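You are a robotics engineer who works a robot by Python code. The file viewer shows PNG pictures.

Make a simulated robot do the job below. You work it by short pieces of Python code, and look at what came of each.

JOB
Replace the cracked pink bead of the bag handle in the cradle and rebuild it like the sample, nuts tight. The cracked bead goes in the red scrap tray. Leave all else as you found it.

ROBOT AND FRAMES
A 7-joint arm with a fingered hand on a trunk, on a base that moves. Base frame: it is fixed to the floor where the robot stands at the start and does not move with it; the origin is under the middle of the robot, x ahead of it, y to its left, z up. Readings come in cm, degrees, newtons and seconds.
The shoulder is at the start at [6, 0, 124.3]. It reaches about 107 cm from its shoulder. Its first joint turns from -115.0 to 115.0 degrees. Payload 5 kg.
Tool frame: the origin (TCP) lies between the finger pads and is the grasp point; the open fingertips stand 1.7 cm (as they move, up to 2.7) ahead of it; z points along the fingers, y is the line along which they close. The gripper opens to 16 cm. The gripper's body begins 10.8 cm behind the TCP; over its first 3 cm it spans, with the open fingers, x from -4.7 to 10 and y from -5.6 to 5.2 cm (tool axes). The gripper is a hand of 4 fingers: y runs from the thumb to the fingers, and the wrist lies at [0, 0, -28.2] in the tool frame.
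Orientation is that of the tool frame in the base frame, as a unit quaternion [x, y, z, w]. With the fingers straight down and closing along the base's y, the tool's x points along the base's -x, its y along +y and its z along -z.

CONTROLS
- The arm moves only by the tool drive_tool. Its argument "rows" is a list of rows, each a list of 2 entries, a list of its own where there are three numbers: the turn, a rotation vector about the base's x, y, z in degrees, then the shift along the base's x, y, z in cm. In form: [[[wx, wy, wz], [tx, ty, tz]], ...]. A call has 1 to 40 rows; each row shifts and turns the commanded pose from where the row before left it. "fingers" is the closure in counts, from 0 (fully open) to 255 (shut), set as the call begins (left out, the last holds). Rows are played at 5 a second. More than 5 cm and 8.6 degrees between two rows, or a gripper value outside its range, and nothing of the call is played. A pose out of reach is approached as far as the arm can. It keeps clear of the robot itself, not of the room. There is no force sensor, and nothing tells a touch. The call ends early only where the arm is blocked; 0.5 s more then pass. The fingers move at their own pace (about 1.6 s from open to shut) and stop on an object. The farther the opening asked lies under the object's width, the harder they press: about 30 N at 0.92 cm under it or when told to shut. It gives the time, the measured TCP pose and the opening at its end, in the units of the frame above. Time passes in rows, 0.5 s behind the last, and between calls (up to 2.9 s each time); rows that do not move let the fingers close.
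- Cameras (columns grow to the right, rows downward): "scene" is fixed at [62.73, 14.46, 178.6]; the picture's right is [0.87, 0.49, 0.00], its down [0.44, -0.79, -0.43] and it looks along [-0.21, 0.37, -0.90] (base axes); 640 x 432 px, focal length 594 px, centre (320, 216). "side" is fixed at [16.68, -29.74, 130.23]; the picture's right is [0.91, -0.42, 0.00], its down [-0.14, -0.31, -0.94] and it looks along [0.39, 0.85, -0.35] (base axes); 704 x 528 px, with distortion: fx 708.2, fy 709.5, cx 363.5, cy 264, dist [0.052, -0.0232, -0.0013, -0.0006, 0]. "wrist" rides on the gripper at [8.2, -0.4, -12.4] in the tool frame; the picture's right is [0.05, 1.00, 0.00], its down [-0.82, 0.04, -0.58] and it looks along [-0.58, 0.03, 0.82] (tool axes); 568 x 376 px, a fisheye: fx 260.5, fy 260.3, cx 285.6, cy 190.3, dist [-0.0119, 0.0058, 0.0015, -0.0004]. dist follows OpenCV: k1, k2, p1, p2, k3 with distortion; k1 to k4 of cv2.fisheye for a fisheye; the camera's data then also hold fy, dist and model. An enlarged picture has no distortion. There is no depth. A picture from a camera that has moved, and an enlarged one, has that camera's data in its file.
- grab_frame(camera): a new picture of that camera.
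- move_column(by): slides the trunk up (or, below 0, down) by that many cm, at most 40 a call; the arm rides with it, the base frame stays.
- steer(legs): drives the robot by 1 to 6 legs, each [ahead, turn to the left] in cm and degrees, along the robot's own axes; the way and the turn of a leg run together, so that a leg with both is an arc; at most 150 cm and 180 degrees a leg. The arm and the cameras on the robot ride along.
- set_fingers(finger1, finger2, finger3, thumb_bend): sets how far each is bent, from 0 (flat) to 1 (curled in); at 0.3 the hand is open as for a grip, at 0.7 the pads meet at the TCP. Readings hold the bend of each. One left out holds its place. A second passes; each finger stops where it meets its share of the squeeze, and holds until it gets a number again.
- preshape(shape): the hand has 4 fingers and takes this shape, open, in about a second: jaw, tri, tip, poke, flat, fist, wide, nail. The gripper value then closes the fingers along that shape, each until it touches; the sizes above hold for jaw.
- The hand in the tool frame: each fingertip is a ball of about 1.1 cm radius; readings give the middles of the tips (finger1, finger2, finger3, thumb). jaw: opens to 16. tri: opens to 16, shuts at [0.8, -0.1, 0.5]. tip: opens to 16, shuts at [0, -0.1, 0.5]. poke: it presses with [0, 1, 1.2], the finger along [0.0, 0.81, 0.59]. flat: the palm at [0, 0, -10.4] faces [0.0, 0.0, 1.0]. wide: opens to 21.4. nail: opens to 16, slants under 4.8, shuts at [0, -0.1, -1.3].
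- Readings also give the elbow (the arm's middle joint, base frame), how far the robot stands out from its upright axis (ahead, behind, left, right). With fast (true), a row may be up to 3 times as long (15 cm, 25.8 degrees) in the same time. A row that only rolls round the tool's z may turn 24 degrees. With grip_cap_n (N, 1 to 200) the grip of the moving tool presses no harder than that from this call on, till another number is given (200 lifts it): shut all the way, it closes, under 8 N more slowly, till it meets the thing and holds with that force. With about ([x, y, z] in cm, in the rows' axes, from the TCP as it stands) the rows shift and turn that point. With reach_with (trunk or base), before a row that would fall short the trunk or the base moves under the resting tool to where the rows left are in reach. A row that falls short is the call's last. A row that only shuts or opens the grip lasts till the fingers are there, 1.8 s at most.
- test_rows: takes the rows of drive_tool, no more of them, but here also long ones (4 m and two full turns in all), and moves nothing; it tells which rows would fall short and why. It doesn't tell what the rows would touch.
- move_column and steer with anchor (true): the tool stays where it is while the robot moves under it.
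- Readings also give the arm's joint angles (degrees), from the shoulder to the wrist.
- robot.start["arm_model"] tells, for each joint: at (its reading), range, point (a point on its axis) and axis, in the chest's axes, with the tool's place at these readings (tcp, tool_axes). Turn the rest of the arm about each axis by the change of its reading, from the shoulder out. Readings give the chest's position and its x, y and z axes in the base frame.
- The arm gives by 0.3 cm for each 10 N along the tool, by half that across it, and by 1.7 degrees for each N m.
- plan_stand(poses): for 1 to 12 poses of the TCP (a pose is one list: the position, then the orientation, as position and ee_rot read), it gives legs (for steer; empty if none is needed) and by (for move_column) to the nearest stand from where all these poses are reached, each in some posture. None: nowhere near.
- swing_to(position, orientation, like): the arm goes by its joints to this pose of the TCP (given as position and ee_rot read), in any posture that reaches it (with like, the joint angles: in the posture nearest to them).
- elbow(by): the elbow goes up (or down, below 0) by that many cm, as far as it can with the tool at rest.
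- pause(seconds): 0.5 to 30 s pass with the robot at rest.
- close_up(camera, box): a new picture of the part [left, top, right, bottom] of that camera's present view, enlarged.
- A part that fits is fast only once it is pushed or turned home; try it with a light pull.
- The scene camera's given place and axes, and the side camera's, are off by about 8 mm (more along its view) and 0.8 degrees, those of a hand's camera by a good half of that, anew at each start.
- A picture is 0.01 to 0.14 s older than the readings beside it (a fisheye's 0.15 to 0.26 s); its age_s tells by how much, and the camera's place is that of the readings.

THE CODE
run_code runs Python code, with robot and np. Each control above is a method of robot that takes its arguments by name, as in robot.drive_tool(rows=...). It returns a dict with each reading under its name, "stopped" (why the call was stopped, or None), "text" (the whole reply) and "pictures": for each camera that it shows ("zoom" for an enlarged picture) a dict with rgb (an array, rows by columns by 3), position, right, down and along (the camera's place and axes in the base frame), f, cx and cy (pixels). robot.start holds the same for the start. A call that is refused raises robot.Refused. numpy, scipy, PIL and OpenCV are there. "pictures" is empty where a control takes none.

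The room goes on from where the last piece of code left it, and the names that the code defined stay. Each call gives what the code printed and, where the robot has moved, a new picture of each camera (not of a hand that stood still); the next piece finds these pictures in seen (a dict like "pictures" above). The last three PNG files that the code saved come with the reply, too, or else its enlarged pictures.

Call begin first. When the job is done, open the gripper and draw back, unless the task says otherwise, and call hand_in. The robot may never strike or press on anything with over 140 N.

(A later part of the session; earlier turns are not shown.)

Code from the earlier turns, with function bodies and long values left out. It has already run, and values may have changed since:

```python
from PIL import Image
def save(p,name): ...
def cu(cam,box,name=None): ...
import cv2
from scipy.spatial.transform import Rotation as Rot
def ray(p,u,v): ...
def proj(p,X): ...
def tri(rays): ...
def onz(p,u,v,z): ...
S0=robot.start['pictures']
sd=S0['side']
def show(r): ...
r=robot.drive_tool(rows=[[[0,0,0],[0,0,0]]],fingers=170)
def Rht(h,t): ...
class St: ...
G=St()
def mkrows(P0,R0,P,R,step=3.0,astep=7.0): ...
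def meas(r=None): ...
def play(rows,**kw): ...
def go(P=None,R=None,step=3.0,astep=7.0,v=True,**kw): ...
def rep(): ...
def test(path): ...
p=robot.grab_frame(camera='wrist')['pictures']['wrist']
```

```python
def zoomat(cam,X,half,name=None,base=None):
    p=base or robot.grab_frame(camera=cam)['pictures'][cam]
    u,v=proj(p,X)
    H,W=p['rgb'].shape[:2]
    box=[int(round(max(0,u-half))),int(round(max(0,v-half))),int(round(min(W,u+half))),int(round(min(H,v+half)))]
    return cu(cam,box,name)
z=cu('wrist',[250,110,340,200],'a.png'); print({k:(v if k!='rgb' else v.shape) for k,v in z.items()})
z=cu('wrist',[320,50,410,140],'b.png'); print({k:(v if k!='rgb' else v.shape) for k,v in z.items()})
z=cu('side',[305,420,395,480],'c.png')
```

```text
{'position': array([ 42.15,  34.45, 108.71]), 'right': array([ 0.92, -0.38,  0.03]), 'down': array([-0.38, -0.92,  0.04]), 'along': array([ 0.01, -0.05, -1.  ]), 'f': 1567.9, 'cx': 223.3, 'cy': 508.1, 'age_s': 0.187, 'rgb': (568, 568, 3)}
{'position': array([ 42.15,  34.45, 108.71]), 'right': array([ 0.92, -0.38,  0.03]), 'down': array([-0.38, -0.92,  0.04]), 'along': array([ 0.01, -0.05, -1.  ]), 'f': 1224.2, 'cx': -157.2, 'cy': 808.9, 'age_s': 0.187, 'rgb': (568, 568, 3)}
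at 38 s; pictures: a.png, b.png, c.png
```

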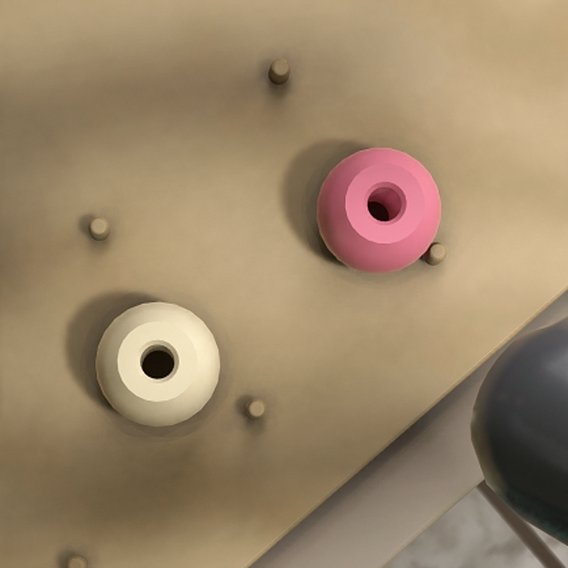

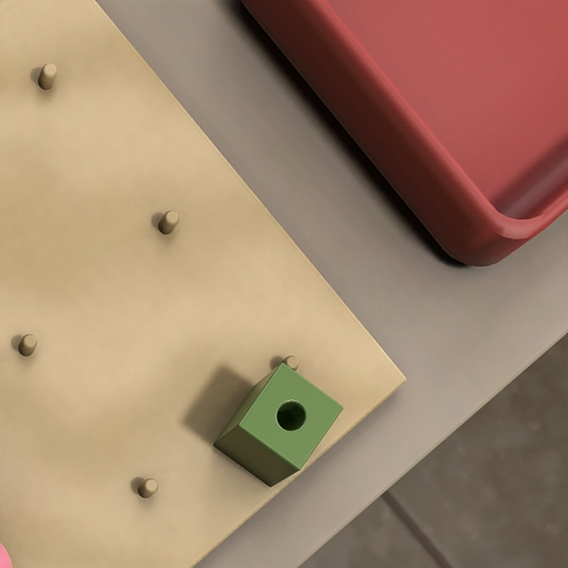

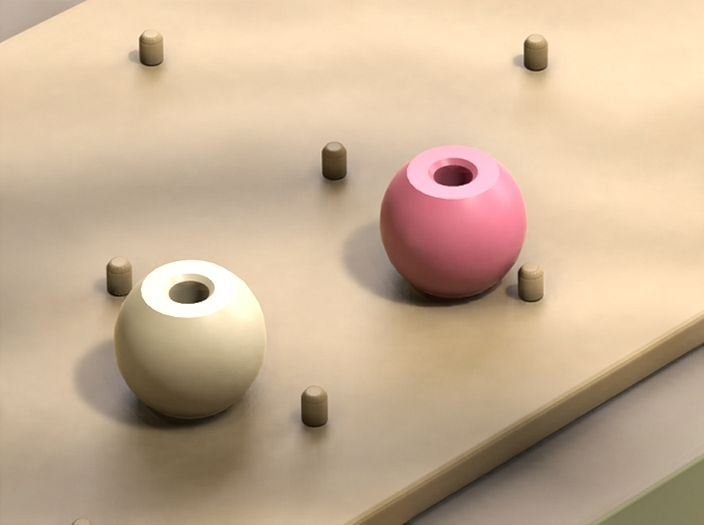

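```python
from scipy import ndimage as ndi
from scipy.optimize import least_squares
def virt(p,X,ppc,size=300,up=None):
    """re-aim pinhole picture p at X; ppc px per cm at X"""
    o=np.array(p['position'],float); a=np.array(X,float)-o; D=np.linalg.norm(a); a/=D
    dn=np.array(p['down']) if up is None else -np.array(up,float)
    rt=np.cross(dn,a); rt/=np.linalg.norm(rt); dn=np.cross(a,rt)
    f=ppc*D; c=(size-1)/2
    Kv=np.array([[f,0,c],[0,f,c],[0,0,1]]); Kp=np.array([[p['f'],0,p['cx']+PXO],[0,p['f'],p['cy']+PXO],[0,0,1]])
    H=Kp@np.array([p['right'],p['down'],p['along']])@np.array([rt,dn,a]).T@np.linalg.inv(Kv)
    im=cv2.warpPerspective(p['rgb'],H,(size,size),flags=cv2.INTER_CUBIC|cv2.WARP_INVERSE_MAP)
    return dict(rgb=im,position=o,right=rt,down=dn,along=a,f=f,cx=c,cy=c)
PXO=0.0
def fitcircle(im,c0,r0,search=50,rtol=0.1,angs=None,wL=0.5):
    lab=cv2.cvtColor(im,cv2.COLOR_RGB2LAB).astype(np.float32); lab[...,0]*=wL
    lab=cv2.GaussianBlur(lab,(0,0),1.2)
    gx=cv2.Sobel(lab,cv2.CV_32F,1,0)/8; gy=cv2.Sobel(lab,cv2.CV_32F,0,1)/8
    th=np.radians(np.arange(0,360,4.) if angs is None else np.array(angs,float))
    H,W=im.shape[:2]; best=(-1,)
    E=[np.minimum(np.linalg.norm(gx*np.cos(t)+gy*np.sin(t),axis=2),3.0) for t in th]
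    ys,xs=np.mgrid[-search:search+1,-search:search+1]; ys=ys+int(round(c0[1])); xs=xs+int(round(c0[0]))
    for rr in np.arange(r0*(1-rtol),r0*(1+rtol)+0.01,1.0):
        acc=np.zeros(xs.shape)
        for t,e in zip(th,E):
            acc+=e[np.clip(ys+int(round(rr*np.sin(t))),0,H-1),np.clip(xs+int(round(rr*np.cos(t))),0,W-1)]
        i=np.unravel_index(acc.argmax(),acc.shape)
        if acc[i]>best[0]: best=(acc[i],xs[i],ys[i],rr)
    x=np.array(best[1:],float)
    for win in (4,2.5):
        pts=[];s=np.arange(-win,win+.01,.25)
        for t in th:
            px=x[0]+(x[2]+s)*np.cos(t); py=x[1]+(x[2]+s)*np.sin(t)
            g=np.linalg.norm([ndi.map_coordinates(gx[...,k],[py,px],order=1)*np.cos(t)+ndi.map_coordinates(gy[...,k],[py,px],order=1)*np.sin(t) for k in range(3)],axis=0)
            j=g.argmax()
            if 0<j<len(s)-1 and g[j]>0.7:
                w=np.clip(g-0.7*g[j],0,None); pts.append([(w*px).sum()/w.sum(),(w*py).sum()/w.sum()])
        pts=np.array(pts)
        if len(pts)<8: return x,0,pts
        x=least_squares(lambda q:np.hypot(*(pts-q[:2]).T)-q[2],x,loss='cauchy',f_scale=0.5).x
    inl=np.abs(np.hypot(*(pts-x[:2]).T)-x[2])<1.0
    return x,inl.sum()/len(th),pts[inl]
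def fitball(p,X,rad=1.1,search=50,rtol=0.1,angs=None):
    v=virt(p,X,50.)
    x,q,pts=fitcircle(v['rgb'],(v['cx'],v['cy']),50*rad,search,rtol,angs)
    o,d=ray(v,x[0],x[1]); ang=np.arctan(x[2]/v['f'])
    im=v['rgb'].copy()
    for a in pts: cv2.circle(im,(int(round(a[0])),int(round(a[1]))),1,(0,255,255),-1)
    cv2.drawMarker(im,(int(round(x[0])),int(round(x[1]))),(0,0,255),cv2.MARKER_CROSS,10)
    return dict(o=o,d=d,ang=ang,q=q,im=im,X=o+d*rad/np.sin(ang))
def mosaic(ims,n=4,name='m.png'):
    ims=list(ims)
    while len(ims)%n: ims.append(np.zeros_like(ims[0]))
    Image.fromarray(np.vstack([np.hstack(ims[i:i+n]) for i in range(0,len(ims),n)])).save(name)
B={'sp_pink':[47.05,35.15,80.8],'sp_cream':[42.28,34.08,80.8],'pinkL':[28.07,48.92,93.79],'pinkR':[39.68,52.91,93.74],'greenL':[28.06,48.8,88.65],'greenR':[39.72,52.73,88.58],'lowR':[39.72,52.7,85.15],'s_pinkL':[42.2,71.7,93.9],'s_pinkR':[53.8,75.8,93.9],'s_lowR':[53.8,75.8,85.2]}
wb=robot.grab_frame(camera='wrist')['pictures']['wrist']
ims=[]
for k in ['sp_pink','sp_cream','greenL','pinkL','lowR']:
    z=zoomat('wrist',B[k],45,base=wb); f=fitball(z,B[k]); ims.append(f['im']); print(k,f['X'],f['q'])
for k in ['sp_pink','pinkL','greenL']:
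    z=zoomat('side',B[k],45,base=sd); f=fitball(z,B[k]); ims.append(f['im']); print(k,f['X'],f['q'])
mosaic(ims)
```

```text
sp_pink [47.26 36.54 77.56] 0.17777777777777778
sp_cream [41.86 35.42 77.14] 0.2
greenL [28.76 49.85 87.32] 0.35555555555555557
pinkL [30.31 47.99 94.48] 0.26666666666666666
lowR [39.77 54.07 85.05] 0.6666666666666666
sp_pink [46.19 34.58 81.63] 0.9333333333333333
pinkL [27.58 47.87 94.61] 0.6444444444444445
greenL [27.62 48.09 89.34] 0.5888888888888889
at 38 s; pictures: m.png
```

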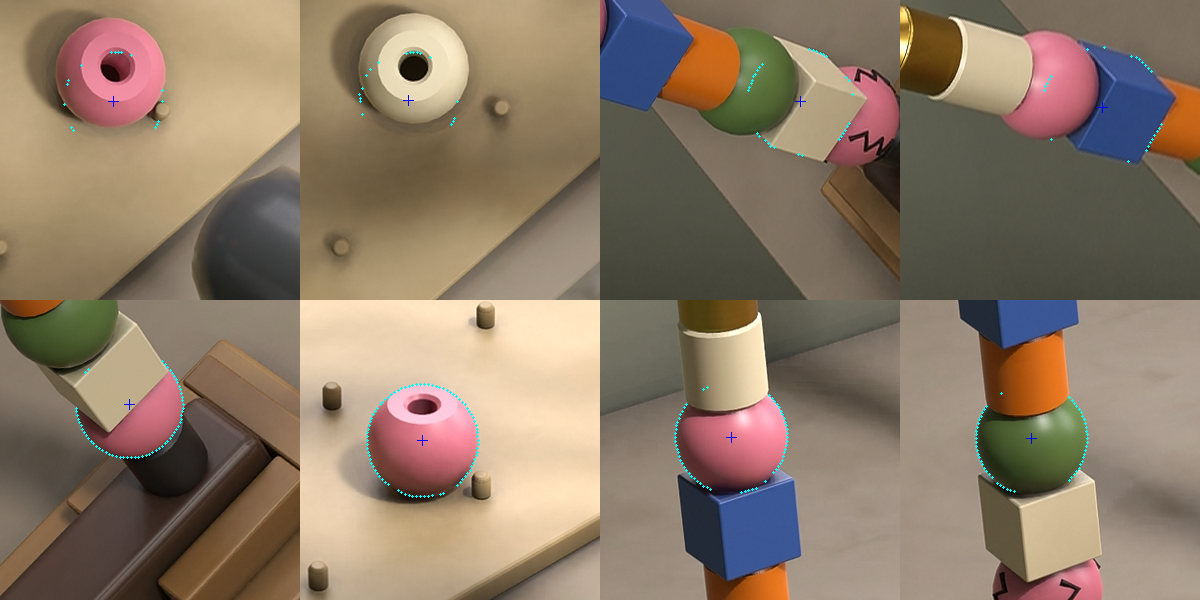

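```python
B0={k:np.array(v,float)+[-0.2,1.2,-0.4] for k,v in B.items()}
views=[]
def collect(keys=None):
    r=robot.pause(seconds=0.6); G.r=r
    wb=robot.grab_frame(camera='wrist')['pictures']['wrist']
    zs={}
    for k in (keys or B0):
        d=B0[k]-wb['position']; D=np.linalg.norm(d)
        if d@wb['along']/D<0.62: continue
        u,v=proj(wb,B0[k])
        if not(25<u<543 and 25<v<300): continue
        zs[k]=zoomat('wrist',B0[k],max(45,260*3.0/D),base=wb)
    views.append(dict(r={a:b for a,b in r.items() if a!='pictures'},wb=wb,zs=zs,P=G.P.copy(),R=G.R.copy()))
    print(len(views)-1,list(zs))
collect()
path=[([45,35,87],Rht(65,33)),([45,35,87],Rht(100,33)),([45,36,90],Rht(60,15)),([42,38,106],Rht(65,33)),([34,46,106],Rht(65,33)),([28,49,105],Rht(65,33)),([40,53,105],Rht(75,33)),([45,60,107],Rht(65,33)),([28,50,106],Rht(65,0)),([28,50,106],Rht(155,0)),([28,50,106],Rht(245,0)),([28,50,106],Rht(155,0)),([28,50,106],Rht(65,0)),([28,50,106],Rht(-25,0))]
test(path)
for P,R in path[:4]:
    go(P,R); collect()
```

```text
0 ['sp_pink', 'sp_cream', 'greenL', 'lowR']
every row is in reach
fingertips at the last pose, as now bent (base frame): [[25.7, 37.6, 107.2], [26.6, 46.5, 105.3], [20.2, 39.8, 107.4], [29.9, 53.5, 105.5]]
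t 39.2 P [45.16 34.84 86.99] err [ 0.16 -0.16 -0.01] rerr [-0.12  0.36  0.31] w 5.36 tips [0.0, 3.78, 0.57] [-0.06, -3.99, 0.47] q [-37.8, 63.8, -4.9, 118.4, 135.1, 42.8, -96.1]
1 ['sp_pink', 'sp_cream']
t 41.2 P [45.15 34.9  86.98] err [ 0.15 -0.1  -0.02] rerr [-0.34 -0.1  -0.04] w 5.36 tips [0.0, 3.78, 0.57] [-0.06, -3.99, 0.47] q [-26.1, 64.9, -0.7, 106.9, 83.2, 37.2, -84.2]
2 ['sp_pink', 'sp_cream']
t 43.6 P [45.25 35.86 89.97] err [ 0.25 -0.14 -0.03] rerr [ 0.1   0.08 -0.34] w 5.36 tips [0.0, 3.78, 0.57] [-0.06, -3.99, 0.47] q [-37.6, 55.6, 2.1, 112.4, 115.0, 4.9, -48.1]
3 ['sp_pink', 'sp_cream']
t 45.9 P [ 42.31  37.83 105.98] err [ 0.31 -0.17 -0.02] rerr [-0.12 -0.13 -0.09] w 5.36 tips [0.0, 3.78, 0.57] [-0.06, -3.99, 0.47] q [-50.7, 33.5, -12.6, 132.5, 122.8, 29.2, -68.0]
4 ['sp_pink', 'sp_cream', 'pinkL', 'pinkR', 'greenL', 'greenR', 'lowR']
at 47 s; pictures: scene, wrist, side, 098_zoom.png, 099_zoom.png, 100_zoom.png
```

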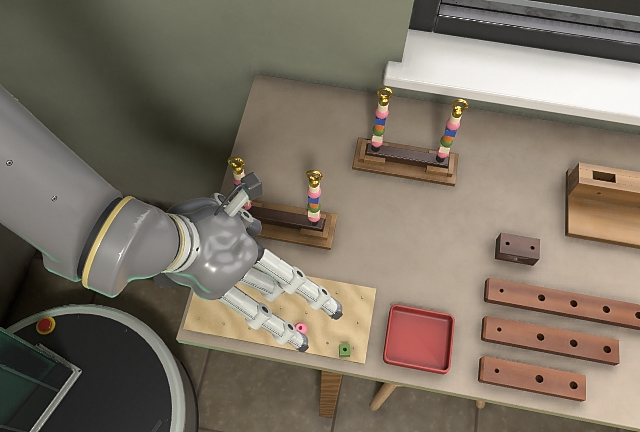

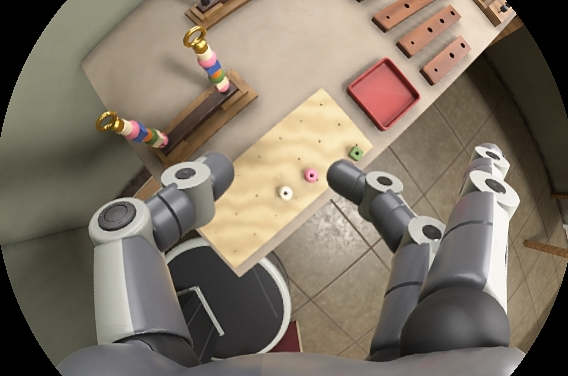

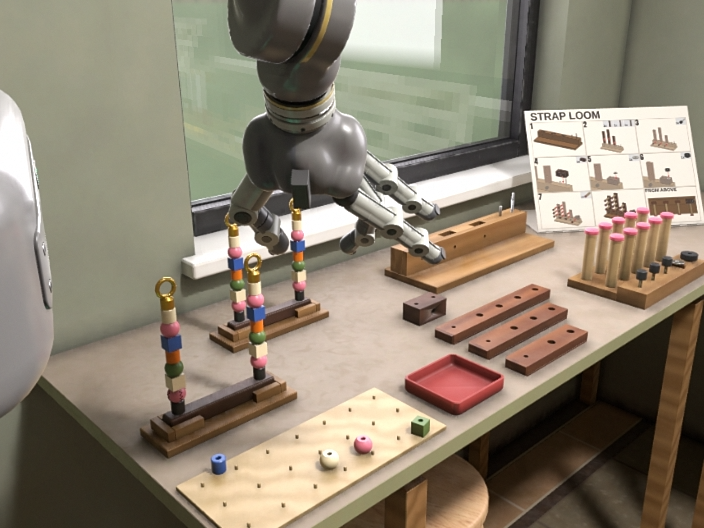

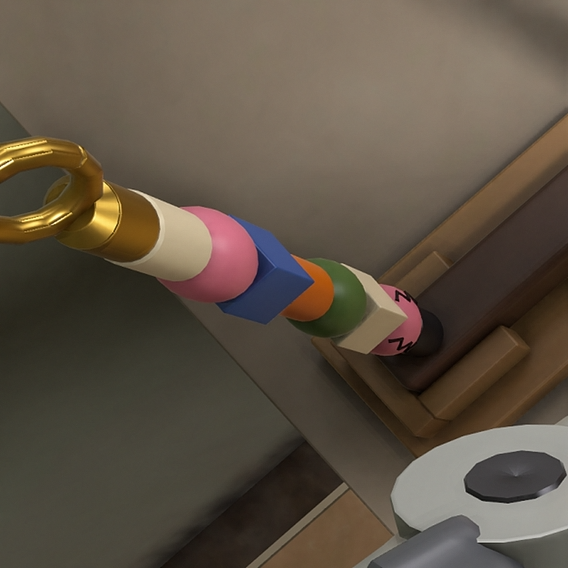

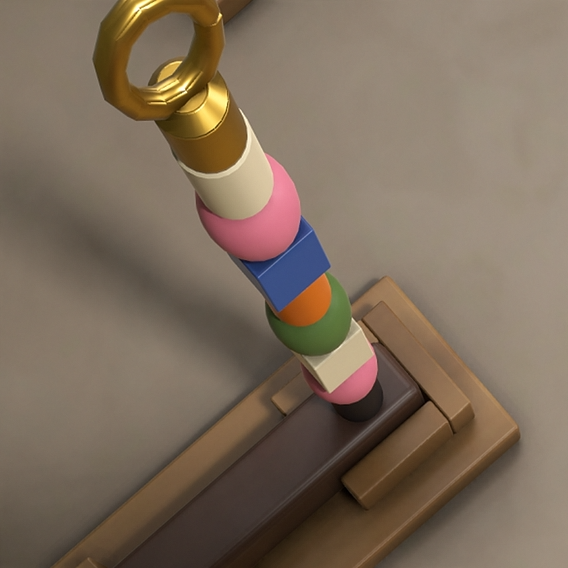

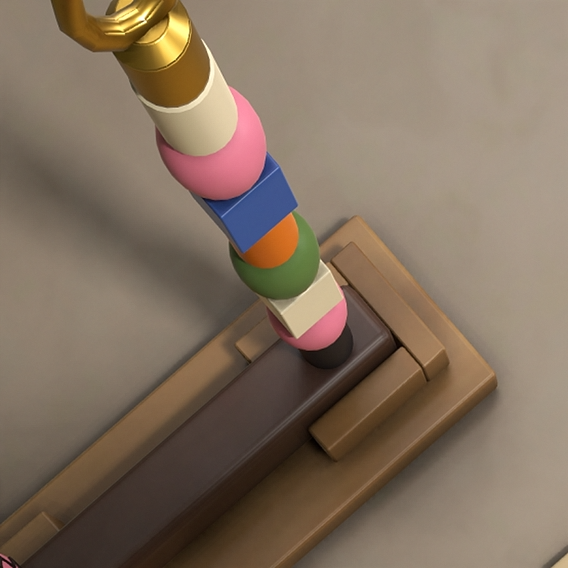

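```python
for i,(P,R) in enumerate(path[4:]):
    go(P,R)
    if i not in (7,8): collect()
print(G.r['text'])
p=robot.grab_frame(camera='wrist')['pictures']['wrist']; save(p,'a.png')
```

```text
t 47.8 P [ 34.19  45.68 106.04] err [ 0.19 -0.32  0.04] rerr [-0.19 -0.17 -0.21] w 5.4 tips [0.0, 3.78, 0.57] [-0.06, -3.99, 0.47] q [-68.6, 34.1, -13.4, 131.8, 144.2, 24.2, -70.4]
5 ['sp_pink', 'sp_cream', 'pinkL', 'pinkR', 'greenL', 'greenR', 'lowR']
t 49.4 P [ 28.38  48.76 105.08] err [ 0.38 -0.24  0.08] rerr [-0.12 -0.13 -0.09] w 5.4 tips [0.0, 3.78, 0.57] [-0.06, -3.99, 0.47] q [-85.9, 36.9, -21.7, 131.8, 149.3, 25.2, -63.8]
6 ['sp_pink', 'sp_cream', 'pinkL', 'pinkR', 'greenL', 'greenR', 'lowR']
t 51.4 P [ 40.08  52.89 104.78] err [ 0.08 -0.11 -0.22] rerr [-0.12 -0.08  0.14] w 5.4 tips [0.0, 3.78, 0.57] [-0.06, -3.99, 0.47] q [-54.7, 41.7, -3.5, 113.8, 109.7, 18.0, -47.9]
7 ['sp_pink', 'sp_cream', 'pinkL', 'pinkR', 'greenL', 'greenR', 'lowR']
t 53.1 P [ 45.2   59.81 107.  ] err [ 0.2  -0.19  0.  ] rerr [-0.03  0.29  0.2 ] w 5.4 tips [0.0, 3.78, 0.57] [-0.06, -3.99, 0.47] q [-34.1, 49.4, 26.9, 98.8, 108.3, -12.0, -33.8]
8 ['pinkR', 'greenL', 'greenR', 'lowR', 's_pinkL', 's_pinkR', 's_lowR']
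t 55.7 P [ 28.23  49.87 106.05] err [ 0.23 -0.13  0.05] rerr [ 0.06 -0.1   0.09] w 5.4 tips [0.0, 3.78, 0.57] [-0.06, -3.99, 0.47] q [-32.3, 49.9, 44.8, 103.5, 147.3, -55.2, -39.3]
9 ['sp_pink', 'sp_cream', 'pinkL', 'pinkR', 'greenL', 'greenR', 'lowR']
t 59.3 P [ 28.12  49.9  105.93] err [ 0.12 -0.1  -0.07] rerr [ 0.02  0.11 -0.07] w 5.4 tips [0.0, 3.78, 0.57] [-0.06, -3.99, 0.47] q [-20.8, 63.4, 63.8, 103.5, 133.0, -71.4, -113.3]
10 ['sp_pink', 'sp_cream', 'pinkL', 'pinkR', 'greenL', 'greenR', 'lowR', 's_pinkL', 's_pinkR', 's_lowR']
t 63.0 P [ 28.16  49.85 105.97] err [ 0.16 -0.15 -0.03] rerr [-0.   -0.   -0.22] w 5.4 tips [0.0, 3.78, 0.57] [-0.06, -3.99, 0.47] q [-14.9, 106.5, 100.4, 103.4, 123.1, -130.2, -172.6]
11 ['sp_pink', 'sp_cream', 'pinkL', 'pinkR', 'greenL', 'greenR', 'lowR', 's_pinkL', 's_lowR']
t 66.6 P [ 28.13  49.94 105.97] err [ 0.13 -0.06 -0.03] rerr [ 0.11 -0.02 -0.18] w 5.4 tips [0.0, 3.78, 0.57] [-0.06, -3.99, 0.47] q [-13.7, 92.1, 88.8, 103.5, 122.3, -108.3, -92.9]
t 69.5 P [ 28.1   49.9  105.92] err [ 0.1  -0.1  -0.08] rerr [ 0.25  0.03 -0.16] w 5.4 tips [0.0, 3.78, 0.57] [-0.06, -3.99, 0.47] q [-15.5, 77.0, 76.9, 103.7, 125.8, -88.3, -12.7]
t 72.5 P [ 28.31  49.95 106.01] err [ 0.31 -0.05  0.01] rerr [ 0.2  -0.16 -0.18] w 5.4 tips [0.0, 3.78, 0.57] [-0.06, -3.99, 0.47] q [-21.7, 61.8, 62.0, 103.4, 133.9, -69.5, 65.5]
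12 ['pinkL', 'pinkR', 'greenL', 'greenR', 'lowR', 's_pinkL']
t: 73.1
position: [28.28, 49.95, 106.02]
ee_rot: [0.976, -0.217, 0.001, -0.002]
gripper_width: 5.4
shape: tip
bend: [0.03, 0.57, 0.01, 0.56]
fingertips: [[2.96, 12.11, -1.27], [0.0, 3.78, 0.57], [-2.98, 12.54, -1.58], [-0.06, -3.99, 0.47]]
joint angles: [-21.7, 61.9, 62.1, 103.4, 133.9, -69.5, 65.3]
elbow: [37.15, 16.3, 152.67]
trunk travel left (down, up): [-97.2, 1.8]
robot x, y, heading: [-0.07, -0.07, 0.1]
stands out: [45.7, 30.2, 58.5, 34.5]
chest position: [-0.02, 0.04, 136.27]
chest axes: [[1.0, 0.0, 0.0], [0.0, 1.0, -0.0002], [0.0, 0.0002, 1.0]]
at 73 s; pictures: scene, wrist, side, a.png
```

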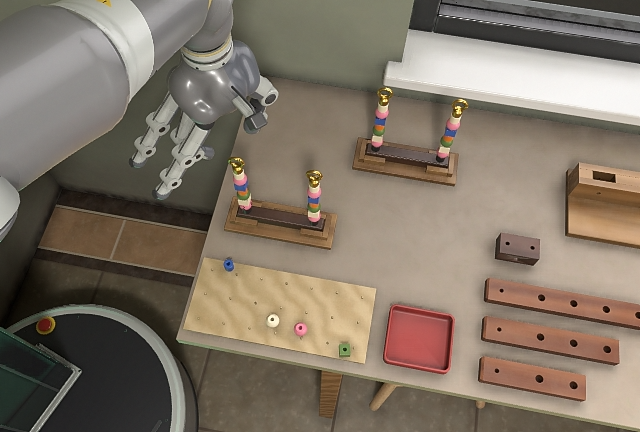

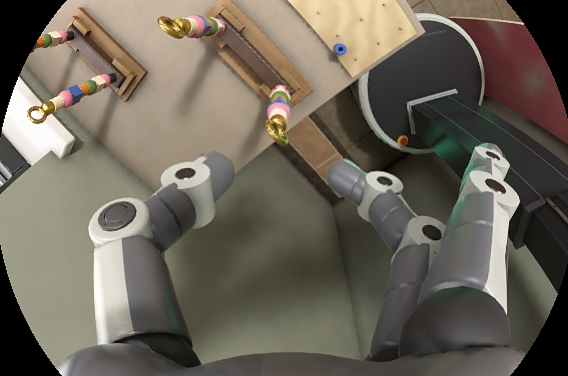

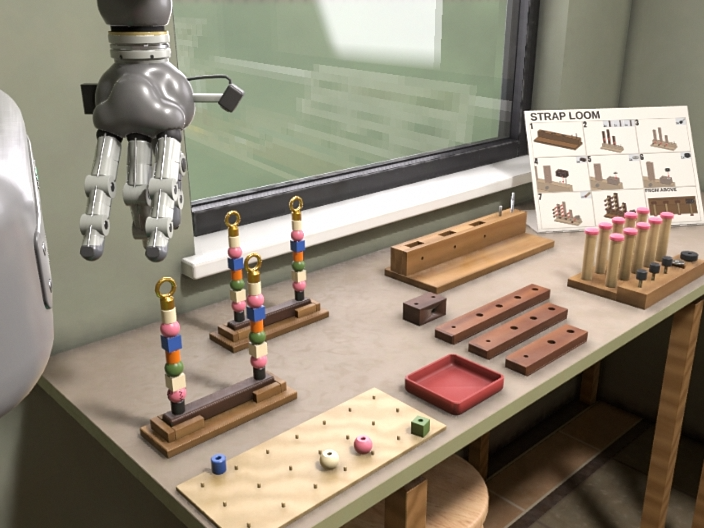

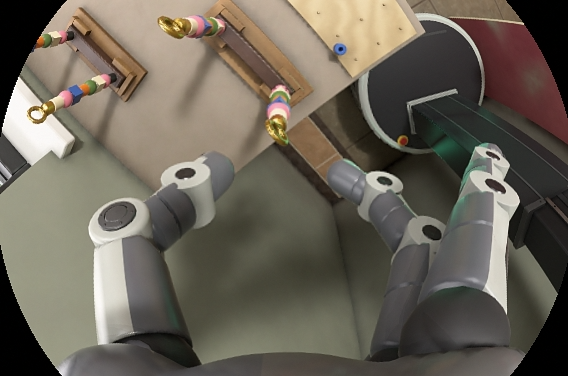

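```python
def camR(p): return np.array([p['right'],p['down'],p['along']],float).T
# nominal hand-eye
Rs=[];ts=[]
for v in views:
    P,R=meas(v['r']); Rs.append(R.T@camR(v['wb'])); ts.append(R.T@(v['wb']['position']-P))
Rtc=Rot.from_matrix(Rs).mean().as_matrix(); ttc=np.mean(ts,0); print(Rtc,ttc,np.std(ts,0))
def toolpose(p):
    R=Rot.from_matrix(camR(p)@Rtc.T).as_matrix(); return np.array(p['position'])-R@ttc,R
def colorcentre(v,k):
    lab=cv2.cvtColor(v['rgb'],cv2.COLOR_RGB2LAB).astype(float)
    if 'green' in k: m=(lab[...,1]<116)&(lab[...,2]>135)
    elif 'cream' in k: m=None
    else: m=(lab[...,1]>150)&(lab[...,2]<145)
    return m
obs=[];ims=[]
for i,v in enumerate(views):
    for k,z in v['zs'].items():
        if k not in('sp_pink','sp_cream','pinkL','pinkR'): continue
        f=fitball(z,B0[k],search=45,rtol=0.08)
        im=f['im'].copy(); cv2.putText(im,f"{i} {k} {f['q']:.2f}",(5,20),0,0.7,(255,255,255),2); ims.append(cv2.resize(im,(170,170)))
        if f['q']>0.45: obs.append((i,k,camR(z).T@f['d'],f['ang'],f['q']))
mosaic(ims,7)
print(len(obs))
```

```text
[[ 0.05 -0.82 -0.58]
 [ 1.    0.04  0.03]
 [-0.   -0.58  0.82]] [  8.08  -0.5  -12.3 ] [0.07 0.07 0.08]
32
at 73 s; pictures: m.png
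```

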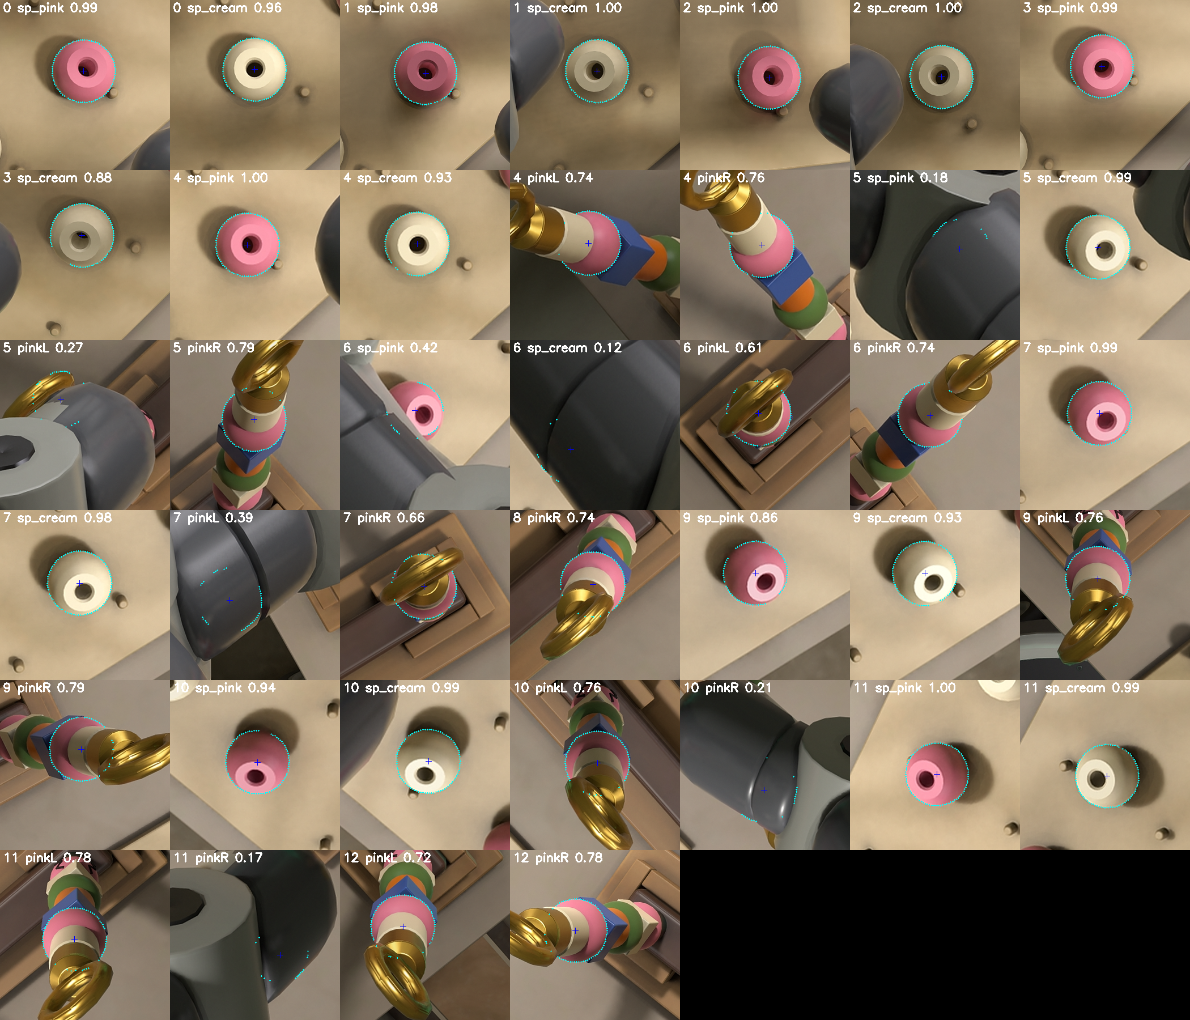

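```python
keys=['sp_pink','sp_cream','pinkL','pinkR']
def BA(src,sp=0.07,sr=0.15,verbose=True):
    poses=[src(v) for v in views]; n=len(views)
    def unpack(x): return x[:3],x[3:6],x[6],x[7:19].reshape(4,3),x[19:].reshape(n,6)
    def res(x):
        dt,dr,rad,X,dv=unpack(x); out=[]
        Rc=Rot.from_rotvec(dr,degrees=True).as_matrix()@Rtc
        for i,k,d,ang,q in obs:
            P,R=poses[i]; R=Rot.from_rotvec(dv[i,3:],degrees=True).as_matrix()@R; P=P+dv[i,:3]
            c=Rc.T@(R.T@(X[keys.index(k)]-P)-ttc-dt); D=np.linalg.norm(c)
            out+=list((c/D-d)[:2]*D/0.012); out.append((np.sin(ang)*D-rad)/0.006)
        return np.r_[out,(dv[:,:3]/sp).ravel(),(dv[:,3:]/sr).ravel(),dt/0.5,dr/0.5]
    x0=np.r_[np.zeros(6),1.1,np.array([B0[k] for k in keys]).ravel(),np.zeros(6*n)]
    s=least_squares(res,x0,loss='soft_l1'); dt,dr,rad,X,dv=unpack(s.x)
    sd_=np.sqrt(np.diag(np.linalg.inv(s.jac.T@s.jac)))
    if verbose:
        print('cost',s.cost,'dt',dt,'dr',dr,'rad',rad,'sd',sd_[:7]); print(X); print('dv std',dv.std(0),'obs rms',s.fun[:3*len(obs)].reshape(-1,3).std(0))
    return dt,dr,rad,X,dv
a=BA(lambda v:meas(v['r'])); b=BA(lambda v:toolpose(v['wb'])); c=BA(lambda v:(v['P'],v['R']))
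for v in views: print(meas(v['r'])[0]-v['P'],toolpose(v['wb'])[0]-v['P'],Rot.from_matrix(meas(v['r'])[1]@v['R'].T).as_rotvec(degrees=True),Rot.from_matrix(toolpose(v['wb'])[1]@v['R'].T).as_rotvec(degrees=True))
print(c[4])
```

```text
cost 15.116479007382729 dt [-0.35  0.23  0.15] dr [-0.11  0.51 -0.11] rad 1.1376138827711473 sd [0.06 0.05 0.12 0.1  0.11 0.13 0.  ]
[[47.28 36.7  79.39]
 [42.44 35.63 79.4 ]
 [28.13 50.46 92.95]
 [39.86 54.41 92.94]]
dv std [0.04 0.05 0.06 0.04 0.04 0.04] obs rms [0.24 0.2  0.54]
cost 12.732422517047187 dt [-0.34  0.2   0.09] dr [-0.19  0.53 -0.15] rad 1.13691606503322 sd [0.06 0.05 0.12 0.1  0.11 0.13 0.  ]
[[47.3  36.69 79.49]
 [42.46 35.63 79.5 ]
 [28.13 50.45 92.99]
 [39.83 54.4  92.99]]
dv std [0.04 0.05 0.04 0.05 0.05 0.05] obs rms [0.13 0.16 0.5 ]
cost 16.33282329038377 dt [-0.3   0.24 -0.16] dr [-0.11  0.61 -0.09] rad 1.1401257465566386 sd [0.06 0.05 0.12 0.1  0.11 0.13 0.  ]
[[47.14 36.8  79.65]
 [42.29 35.74 79.67]
 [27.93 50.57 93.18]
 [39.67 54.54 93.18]]
dv std [0.06 0.05 0.05 0.05 0.06 0.05] obs rms [0.22 0.2  0.6 ]
[ 0.12 -0.1  -0.1 ] [ 0.3  -0.05 -0.01] [-0.12  0.36  0.31] [-0.09  0.28  0.14]
[ 0.15 -0.15  0.01] [ 0.17 -0.1  -0.11] [-0.12  0.36  0.31] [-0.1   0.23  0.15]
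[ 0.19 -0.1  -0.05] [ 0.2  -0.1   0.05] [-0.16 -0.07 -0.11] [-0.13  0.07 -0.03]
[ 0.2  -0.11 -0.03] [ 0.21 -0.19  0.06] [ 0.13  0.22 -0.16] [ 0.2   0.2  -0.18]
[ 0.29 -0.22 -0.01] [ 0.13 -0.1   0.03] [-0.03 -0.07 -0.06] [-0.04 -0.06 -0.17]
[ 0.16 -0.28  0.03] [ 0.14 -0.38 -0.06] [-0.03 -0.07 -0.06] [-0.1  -0.06  0.  ]
[ 0.36 -0.26  0.06] [ 0.37 -0.17 -0.03] [ 0.03 -0.16 -0.08] [-0.06  0.   -0.07]
[ 0.07 -0.15 -0.19] [ 0.09 -0.19 -0.2 ] [-0.09  0.12  0.03] [-0.03 -0.02 -0.04]
[ 0.21 -0.19 -0.01] [ 0.17 -0.2  -0.08] [0.03 0.33 0.32] [-0.01  0.38  0.3 ]
[ 0.2  -0.08 -0.  ] [ 0.13 -0.08  0.08] [ 0.04  0.16 -0.07] [0.08 0.19 0.09]
[ 0.15 -0.12 -0.08] [ 0.13 -0.09  0.07] [ 0.05  0.22 -0.18] [-0.05  0.1  -0.2 ]
[ 0.14 -0.15 -0.05] [ 0.12 -0.16 -0.1 ] [-0.16  0.04 -0.32] [-0.2  -0.04 -0.26]
[ 0.28 -0.05  0.02] [ 0.24 -0.07 -0.07] [ 0.2  -0.16 -0.07] [ 0.24 -0.26  0.04]
[[-0.03  0.   -0.02 -0.    0.04  0.02]
 [-0.05  0.12 -0.06  0.03  0.02  0.04]
 [ 0.01  0.03 -0.    0.02 -0.   -0.05]
 [ 0.03 -0.03  0.01 -0.02 -0.04 -0.11]
 [ 0.05 -0.   -0.04 -0.09 -0.14 -0.05]
 [-0.01 -0.07 -0.03 -0.08 -0.03  0.05]
 [ 0.2  -0.03  0.   -0.02 -0.11 -0.02]
 [-0.02  0.04 -0.04  0.04  0.01  0.03]
 [-0.02 -0.01  0.   -0.01  0.02 -0.  ]
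 [-0.04 -0.02  0.13 -0.01  0.1   0.03]
 [-0.03  0.02  0.03 -0.01 -0.   -0.03]
 [-0.01 -0.03  0.04 -0.13 -0.03 -0.08]
 [ 0.04  0.02  0.02  0.03 -0.06  0.05]]
at 73 s; pictures: none, as the robot has not moved
```

```python
dt,dr,RAD,X,_=b
Xb=dict(zip(keys,X))
Rcw=Rot.from_rotvec(dr,degrees=True).as_matrix()@Rtc; tcw=ttc+dt
def fixw(p,pose=None):
    P,R=pose or toolpose(p); q=dict(p); C=R@Rcw
    q.update(position=P+R@tcw,right=C[:,0],down=C[:,1],along=C[:,2]); return q
# more wrist observations for other balls
for k,g in dict(greenL=Xb['pinkL']-[0,0,5.15],greenR=Xb['pinkR']-[0,0,5.15],lowR=Xb['pinkR']-[0,0,8.6],s_pinkL=np.array([42.2,73.2,93.0]),s_pinkR=np.array([53.9,77.2,93.0])).items():
    rs=[]
    for v in views:
        if k in v['zs']:
            f=fitball(fixw(v['zs'][k]),g,rad=RAD,search=10 if k[0]!='s' else 40,rtol=0.04)
            if f['q']>0.5: rs.append((f['o'],f['d']))
    if len(rs)>1:
        Xk,e=tri(rs); print(k,len(rs),Xk,np.array(e)); Xb[k]=Xk
FC={}
for cam in ('side','scene'):
    base=S0[cam]; ob=[];ims=[]
    for k in Xb:
        if cam=='scene' and k in('lowR',): continue
        z=zoomat(cam,B[k],45,base=base); f=fitball(z,B[k],rad=RAD,search=30,rtol=0.06)
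        ims.append(cv2.resize(f['im'],(200,200)))
        if f['q']>0.4: ob.append((k,camR(z).T@f['d'],f['ang']))
    C0=Rot.from_matrix(camR(z)).as_matrix(); p0=np.array(z['position'])
    def res(x):
        C=Rot.from_rotvec(x[3:],degrees=True).as_matrix()@C0; out=[]
        for k,d,ang in ob:
            c=C.T@(Xb[k]-p0-x[:3]); D=np.linalg.norm(c); out+=list((c/D-d)[:2]*D/(0.03 if k in keys else 0.08))
        return np.r_[out,x[:3]/0.8,x[3:]/0.7]
    s=least_squares(res,np.zeros(6),loss='soft_l1'); print(cam,s.x,[o[0] for o in ob],s.fun)
    print('radii',[round(np.sin(a)*np.linalg.norm(Xb[k]-p0-s.x[:3]),3) for k,d,a in ob])
    FC[cam]=(p0+s.x[:3],Rot.from_rotvec(s.x[3:],degrees=True).as_matrix()@C0)
    mosaic(ims,5,cam+'.png')
def fixf(p,cam):
    q=dict(p); P,C=FC[cam]; q.update(position=P,right=C[:,0],down=C[:,1],along=C[:,2]); return q
```

```text
greenL 6 [28.11 50.47 87.69] [0.08 0.09 0.05 0.04 0.08 0.06]
greenR 6 [39.82 54.42 87.63] [0.08 0.16 0.01 0.05 0.08 0.07]
lowR 9 [39.84 54.43 84.05] [0.18 0.06 0.15 0.02 0.04 0.09 0.05 0.12 0.08]
s_pinkL 3 [42.36 73.7  93.03] [0.05 0.07 0.11]
side [ 0.23  0.17 -0.   -0.25  0.29 -0.09] ['sp_pink', 'sp_cream', 'pinkL', 'pinkR', 'greenL', 'greenR', 'lowR', 's_pinkL'] [ 0.13  0.16 -0.09  0.08  0.37  0.17 -0.32 -0.38 -0.01 -0.48 -0.25 -0.04  0.06 -0.22  0.06  0.62  0.29  0.21 -0.   -0.36  0.41 -0.13]
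radii [np.float64(1.138), np.float64(1.142), np.float64(1.137), np.float64(1.137), np.float64(1.134), np.float64(1.136), np.float64(1.135), np.float64(1.131)]
scene [-0.46  0.68 -0.66  0.62 -0.25  0.08] ['sp_pink', 'sp_cream', 'pinkL', 'pinkR', 'greenL', 'greenR', 's_pinkL'] [ 0.19  0.31  0.07 -0.16  0.28  0.01 -0.64  0.01  0.15 -0.69 -0.06 -0.2  -0.04  0.35 -0.57  0.85 -0.82  0.88 -0.36  0.12]
radii [np.float64(1.136), np.float64(1.132), np.float64(1.139), np.float64(1.132), np.float64(1.136), np.float64(1.128), np.float64(1.126)]
at 73 s; pictures: side.png, scene.png
```

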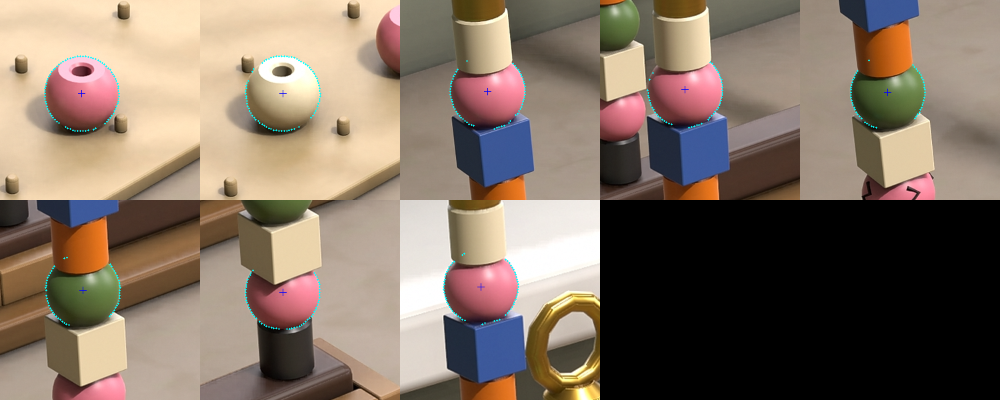

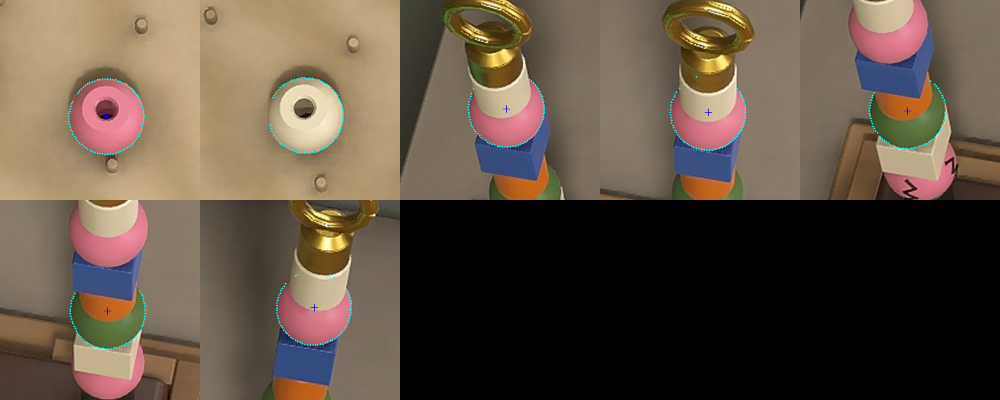

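```python
RODL=np.array([28.125,50.46]); RODR=np.array([39.83,54.41]); TH=np.degrees(np.arctan2(*(RODR-RODL)[::-1])); print(TH)
def look(cam,X,half_cm=3.0,ppc=100,pose=None,up=None):
    """corrected, re-aimed enlarged picture round point X"""
    X=np.array(X,float)
    if cam=='wrist':
        base=dict(S0['wrist']); P,R=pose or meas(); base=fixw(base,(P,R))
    else: base=fixf(S0[cam],cam)
    D=np.linalg.norm(X-base['position']); h=max(20,base['f']*half_cm/D*1.12+3)
    z=zoomat(cam,X,h,base=base)
    z=fixw(z,pose) if cam=='wrist' else fixf(z,cam)
    if up is None and cam=='side': up=[0,0,1]
    return virt(z,X,ppc,size=int(2*half_cm*ppc),up=up)
def ip(a): return (int(round(a[0])),int(round(a[1])))
def tipsW(r=None,pose=None):
    r=r or G.r; P,R=pose or meas(r); return P+np.array(r['fingertips'])@R.T
def drawball(im,v,X,rad,col=(0,255,255)):
    c=proj(v,X); D=np.linalg.norm(np.array(X)-v['position']); cv2.circle(im,ip(c),int(round(v['f']*rad/D)),col,1,cv2.LINE_AA); cv2.drawMarker(im,ip(c),col,cv2.MARKER_CROSS,8)
def drawring(im,v,X,rad,col=(0,255,255)):
    t=np.linspace(0,2*np.pi,60); pts=proj(v,np.array(X)+rad*np.c_[np.cos(t),np.sin(t),0*t]); cv2.polylines(im,[np.round(pts*8).astype(np.int32)],True,col,1,cv2.LINE_AA,3)
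def zscale(im,v,xy,z0,z1,dz=0.5):
    for z in np.arange(z0,z1+1e-6,dz):
        c=proj(v,[xy[0],xy[1],z]); cv2.drawMarker(im,ip(c),(255,0,0),cv2.MARKER_CROSS,9)
        if abs(z-round(z))<1e-6: cv2.putText(im,f'{z:.0f}',(5,int(c[1])+5),0,0.5,(255,255,0),1); cv2.line(im,(30,int(round(c[1]))),(60,int(round(c[1]))),(255,255,0),1)
ims=[]
for xy in (RODL,RODR,Xb['s_pinkL'][:2]):
    v=look('side',[*xy,97.2],3.2,70); im=v['rgb'].copy(); zscale(im,v,xy,94,100); drawring(im,v,[*xy,95.66],0.8); ims.append(im)
mosaic(ims,3,'a.png')
T=tipsW(); ims=[]
for cam in ('side','scene','wrist'):
    v=look(cam,T[[1,3]].mean(0),6.2,40); im=v['rgb'].copy()
    for t in T: drawball(im,v,t,1.1)
    ims.append(im)
mosaic(ims,3,'b.png')
```

```text
18.64761616905335
at 73 s; pictures: a.png, b.png
```

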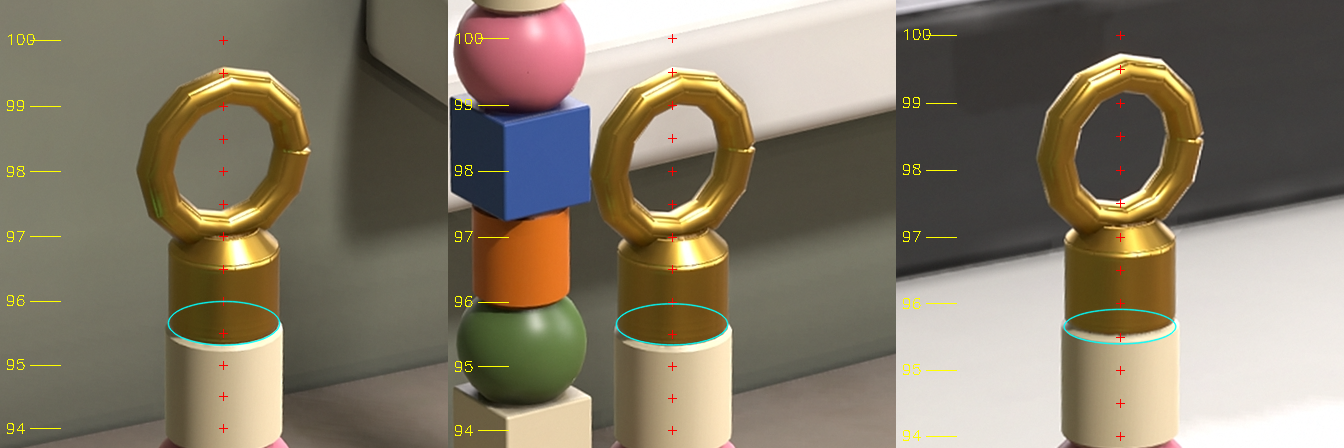

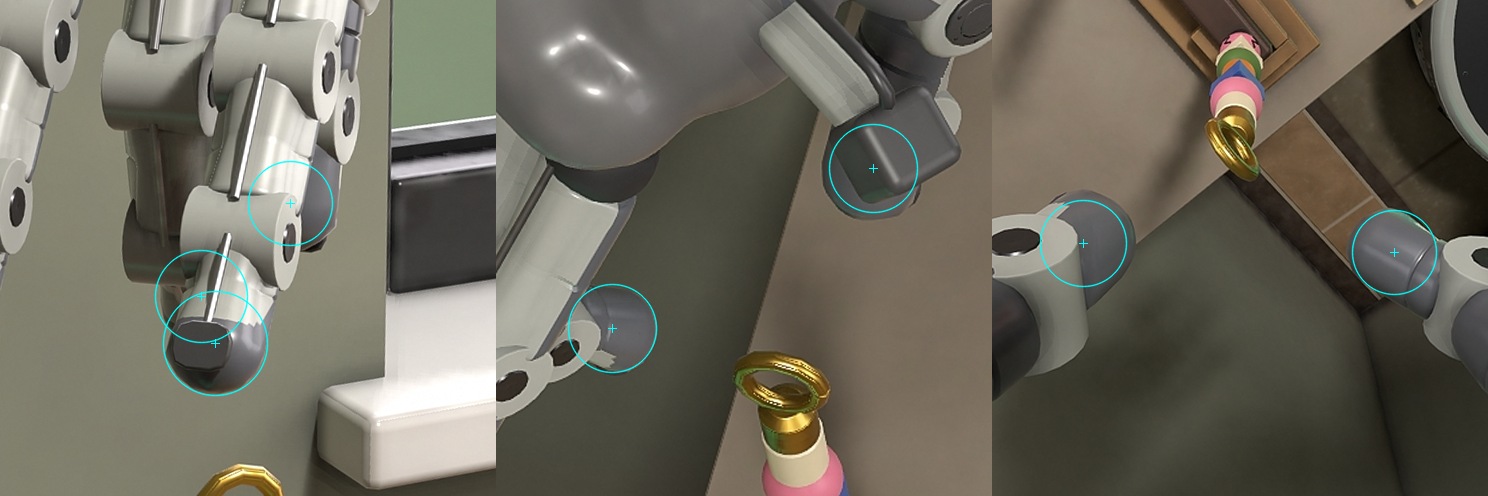

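```python
G.P=G.P+np.array([0.18,-0.14,-0.03])
PIN=np.array([0,-0.03,0.5])
def gop(X,R=None,**kw):
    R=G.R if R is None else R
    return go(np.array(X,float)-R@PIN,R,**kw)
def pinch(): return G.P+G.R@PIN
def wait(n=1,**kw): return play([[[0,0,0],[0,0,0]]]*n,**kw)
gop([*RODL,101.5],Rht(TH,0),fingers=190)
wait(2); rep()
def trio(X,half=4,ppc=55,cams=('side','scene','wrist'),name='a.png',tips=True,extra=None):
    T=tipsW(); ims=[]; vs=[]
    for cam in cams:
        v=look(cam,X,half,ppc); im=v['rgb'].copy(); vs.append(v)
        if tips:
            drawball(im,v,T[1],1.1); drawball(im,v,T[3],1.3)
        if extra: extra(im,v,cam)
        ims.append(im)
    mosaic(ims,len(ims),name); return vs
def ringmodel(im,v,xy,zc,hd,col=(255,0,0)):
    t=np.linspace(0,2*np.pi,40); e=np.array([np.cos(np.radians(hd)),np.sin(np.radians(hd)),0])
    pts=proj(v,np.array([*xy,zc])+1.06*(np.outer(np.cos(t),e)+np.outer(np.sin(t),[0,0,1]))); cv2.polylines(im,[np.round(pts*8).astype(np.int32)],True,col,1,cv2.LINE_AA,3)
vs=trio([*RODL,99],extra=lambda im,v,c:(ringmodel(im,v,RODL,98.25,TH),drawring(im,v,[*RODL,96.85],0.8,(0,255,0))))
```

```text
t 74.9 P [ 28.14  50.36 101.93] err [ 0.01 -0.07 -0.07] rerr [-0.04  0.23  0.24] w 4.01 tips [0.01, 3.14, 0.56] [0.03, -3.27, 0.38] q [-20.2, 72.5, 66.3, 101.7, 125.3, -75.6, 27.3]
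t 75.3 P [ 28.11  50.36 101.92] err [-0.02 -0.07 -0.08] rerr [ 0.09  0.13 -0.01] w 4.01 tips [0.01, 3.14, 0.56] [0.03, -3.27, 0.38] q [-20.2, 72.5, 66.2, 101.7, 125.2, -75.5, 27.4]
at 75 s; pictures: scene, wrist, side, a.png
```

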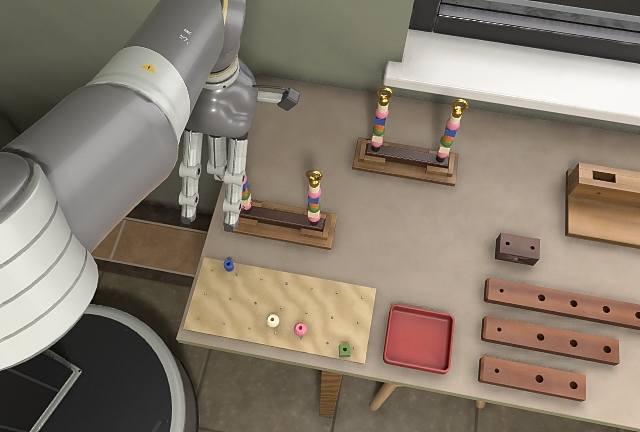

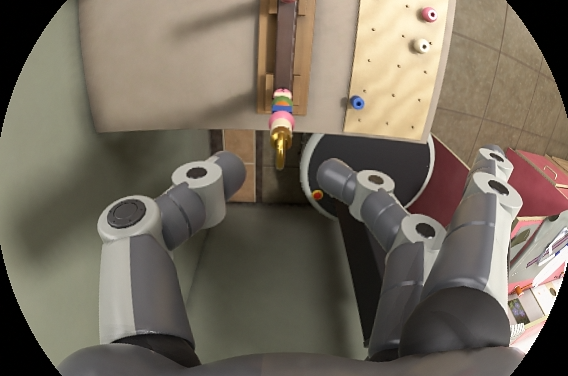

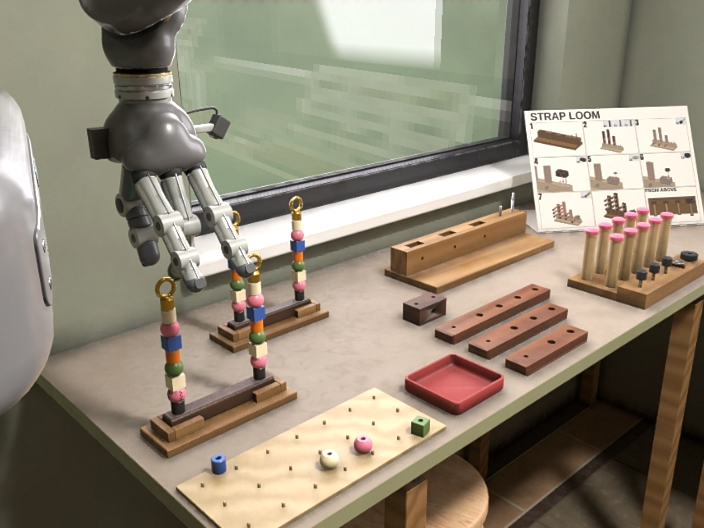

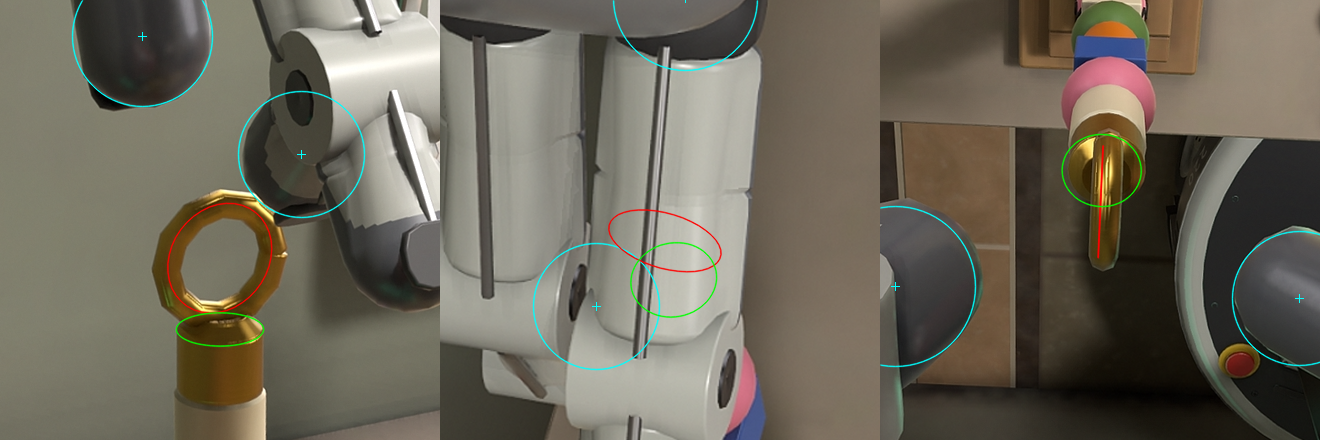

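```python
test([(G.P-[0,0,5.1],Rht(TH,0)),(G.P-[0,0,5.1],Rht(75,0)),(G.P-[0,0,5.1],Rht(-15,0)),(G.P-[0,0,5.1],Rht(-105,0))])
gop([*RODL,96.4],step=0.8); wait(2); rep()
def relball(X,rad=None,pose=None,search=15):
    """ball centre from the wrist camera, in the tool frame and in the base frame (by commanded pose)"""
    pose=pose or (G.P,G.R)
    v=look('wrist',X,3.0,50,pose=pose); f=fitball(v,X,rad=rad or RAD,search=search,rtol=0.04)
    return f
f=relball([*RODL,92.99]); print(f['X'],f['q'],f['o']+f['d']*(92.99-f['o'][2])/f['d'][2])
vs=trio([*RODL,96.4],cams=('side','wrist'),ppc=70,extra=lambda im,v,c:(ringmodel(im,v,RODL,98.25,TH),drawring(im,v,[*RODL,96.85],0.8,(0,255,0))))
```

```text
every row is in reach
fingertips at the last pose, as now bent (base frame): [[15.3, 50.7, 98.3], [25.1, 51.2, 96.3], [16.8, 56.5, 98.4], [31.3, 49.5, 96.5]]
t 77.3 P [28.08 50.4  96.88] err [-0.05 -0.03 -0.02] rerr [ 0.08  0.24 -0.12] w 4.01 tips [0.01, 3.14, 0.56] [0.03, -3.27, 0.38] q [-21.4, 77.3, 63.4, 100.2, 119.6, -73.0, 28.0]
t 77.7 P [28.12 50.33 96.95] err [-0.01 -0.1   0.05] rerr [ 0.09  0.13 -0.12] w 4.01 tips [0.01, 3.14, 0.56] [0.03, -3.27, 0.38] q [-21.4, 77.2, 63.4, 100.2, 119.6, -73.0, 28.0]
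[28.13 50.56 92.95] 0.7111111111111111 [28.14 50.57 92.99]
at 78 s; pictures: scene, wrist, side, a.png
```

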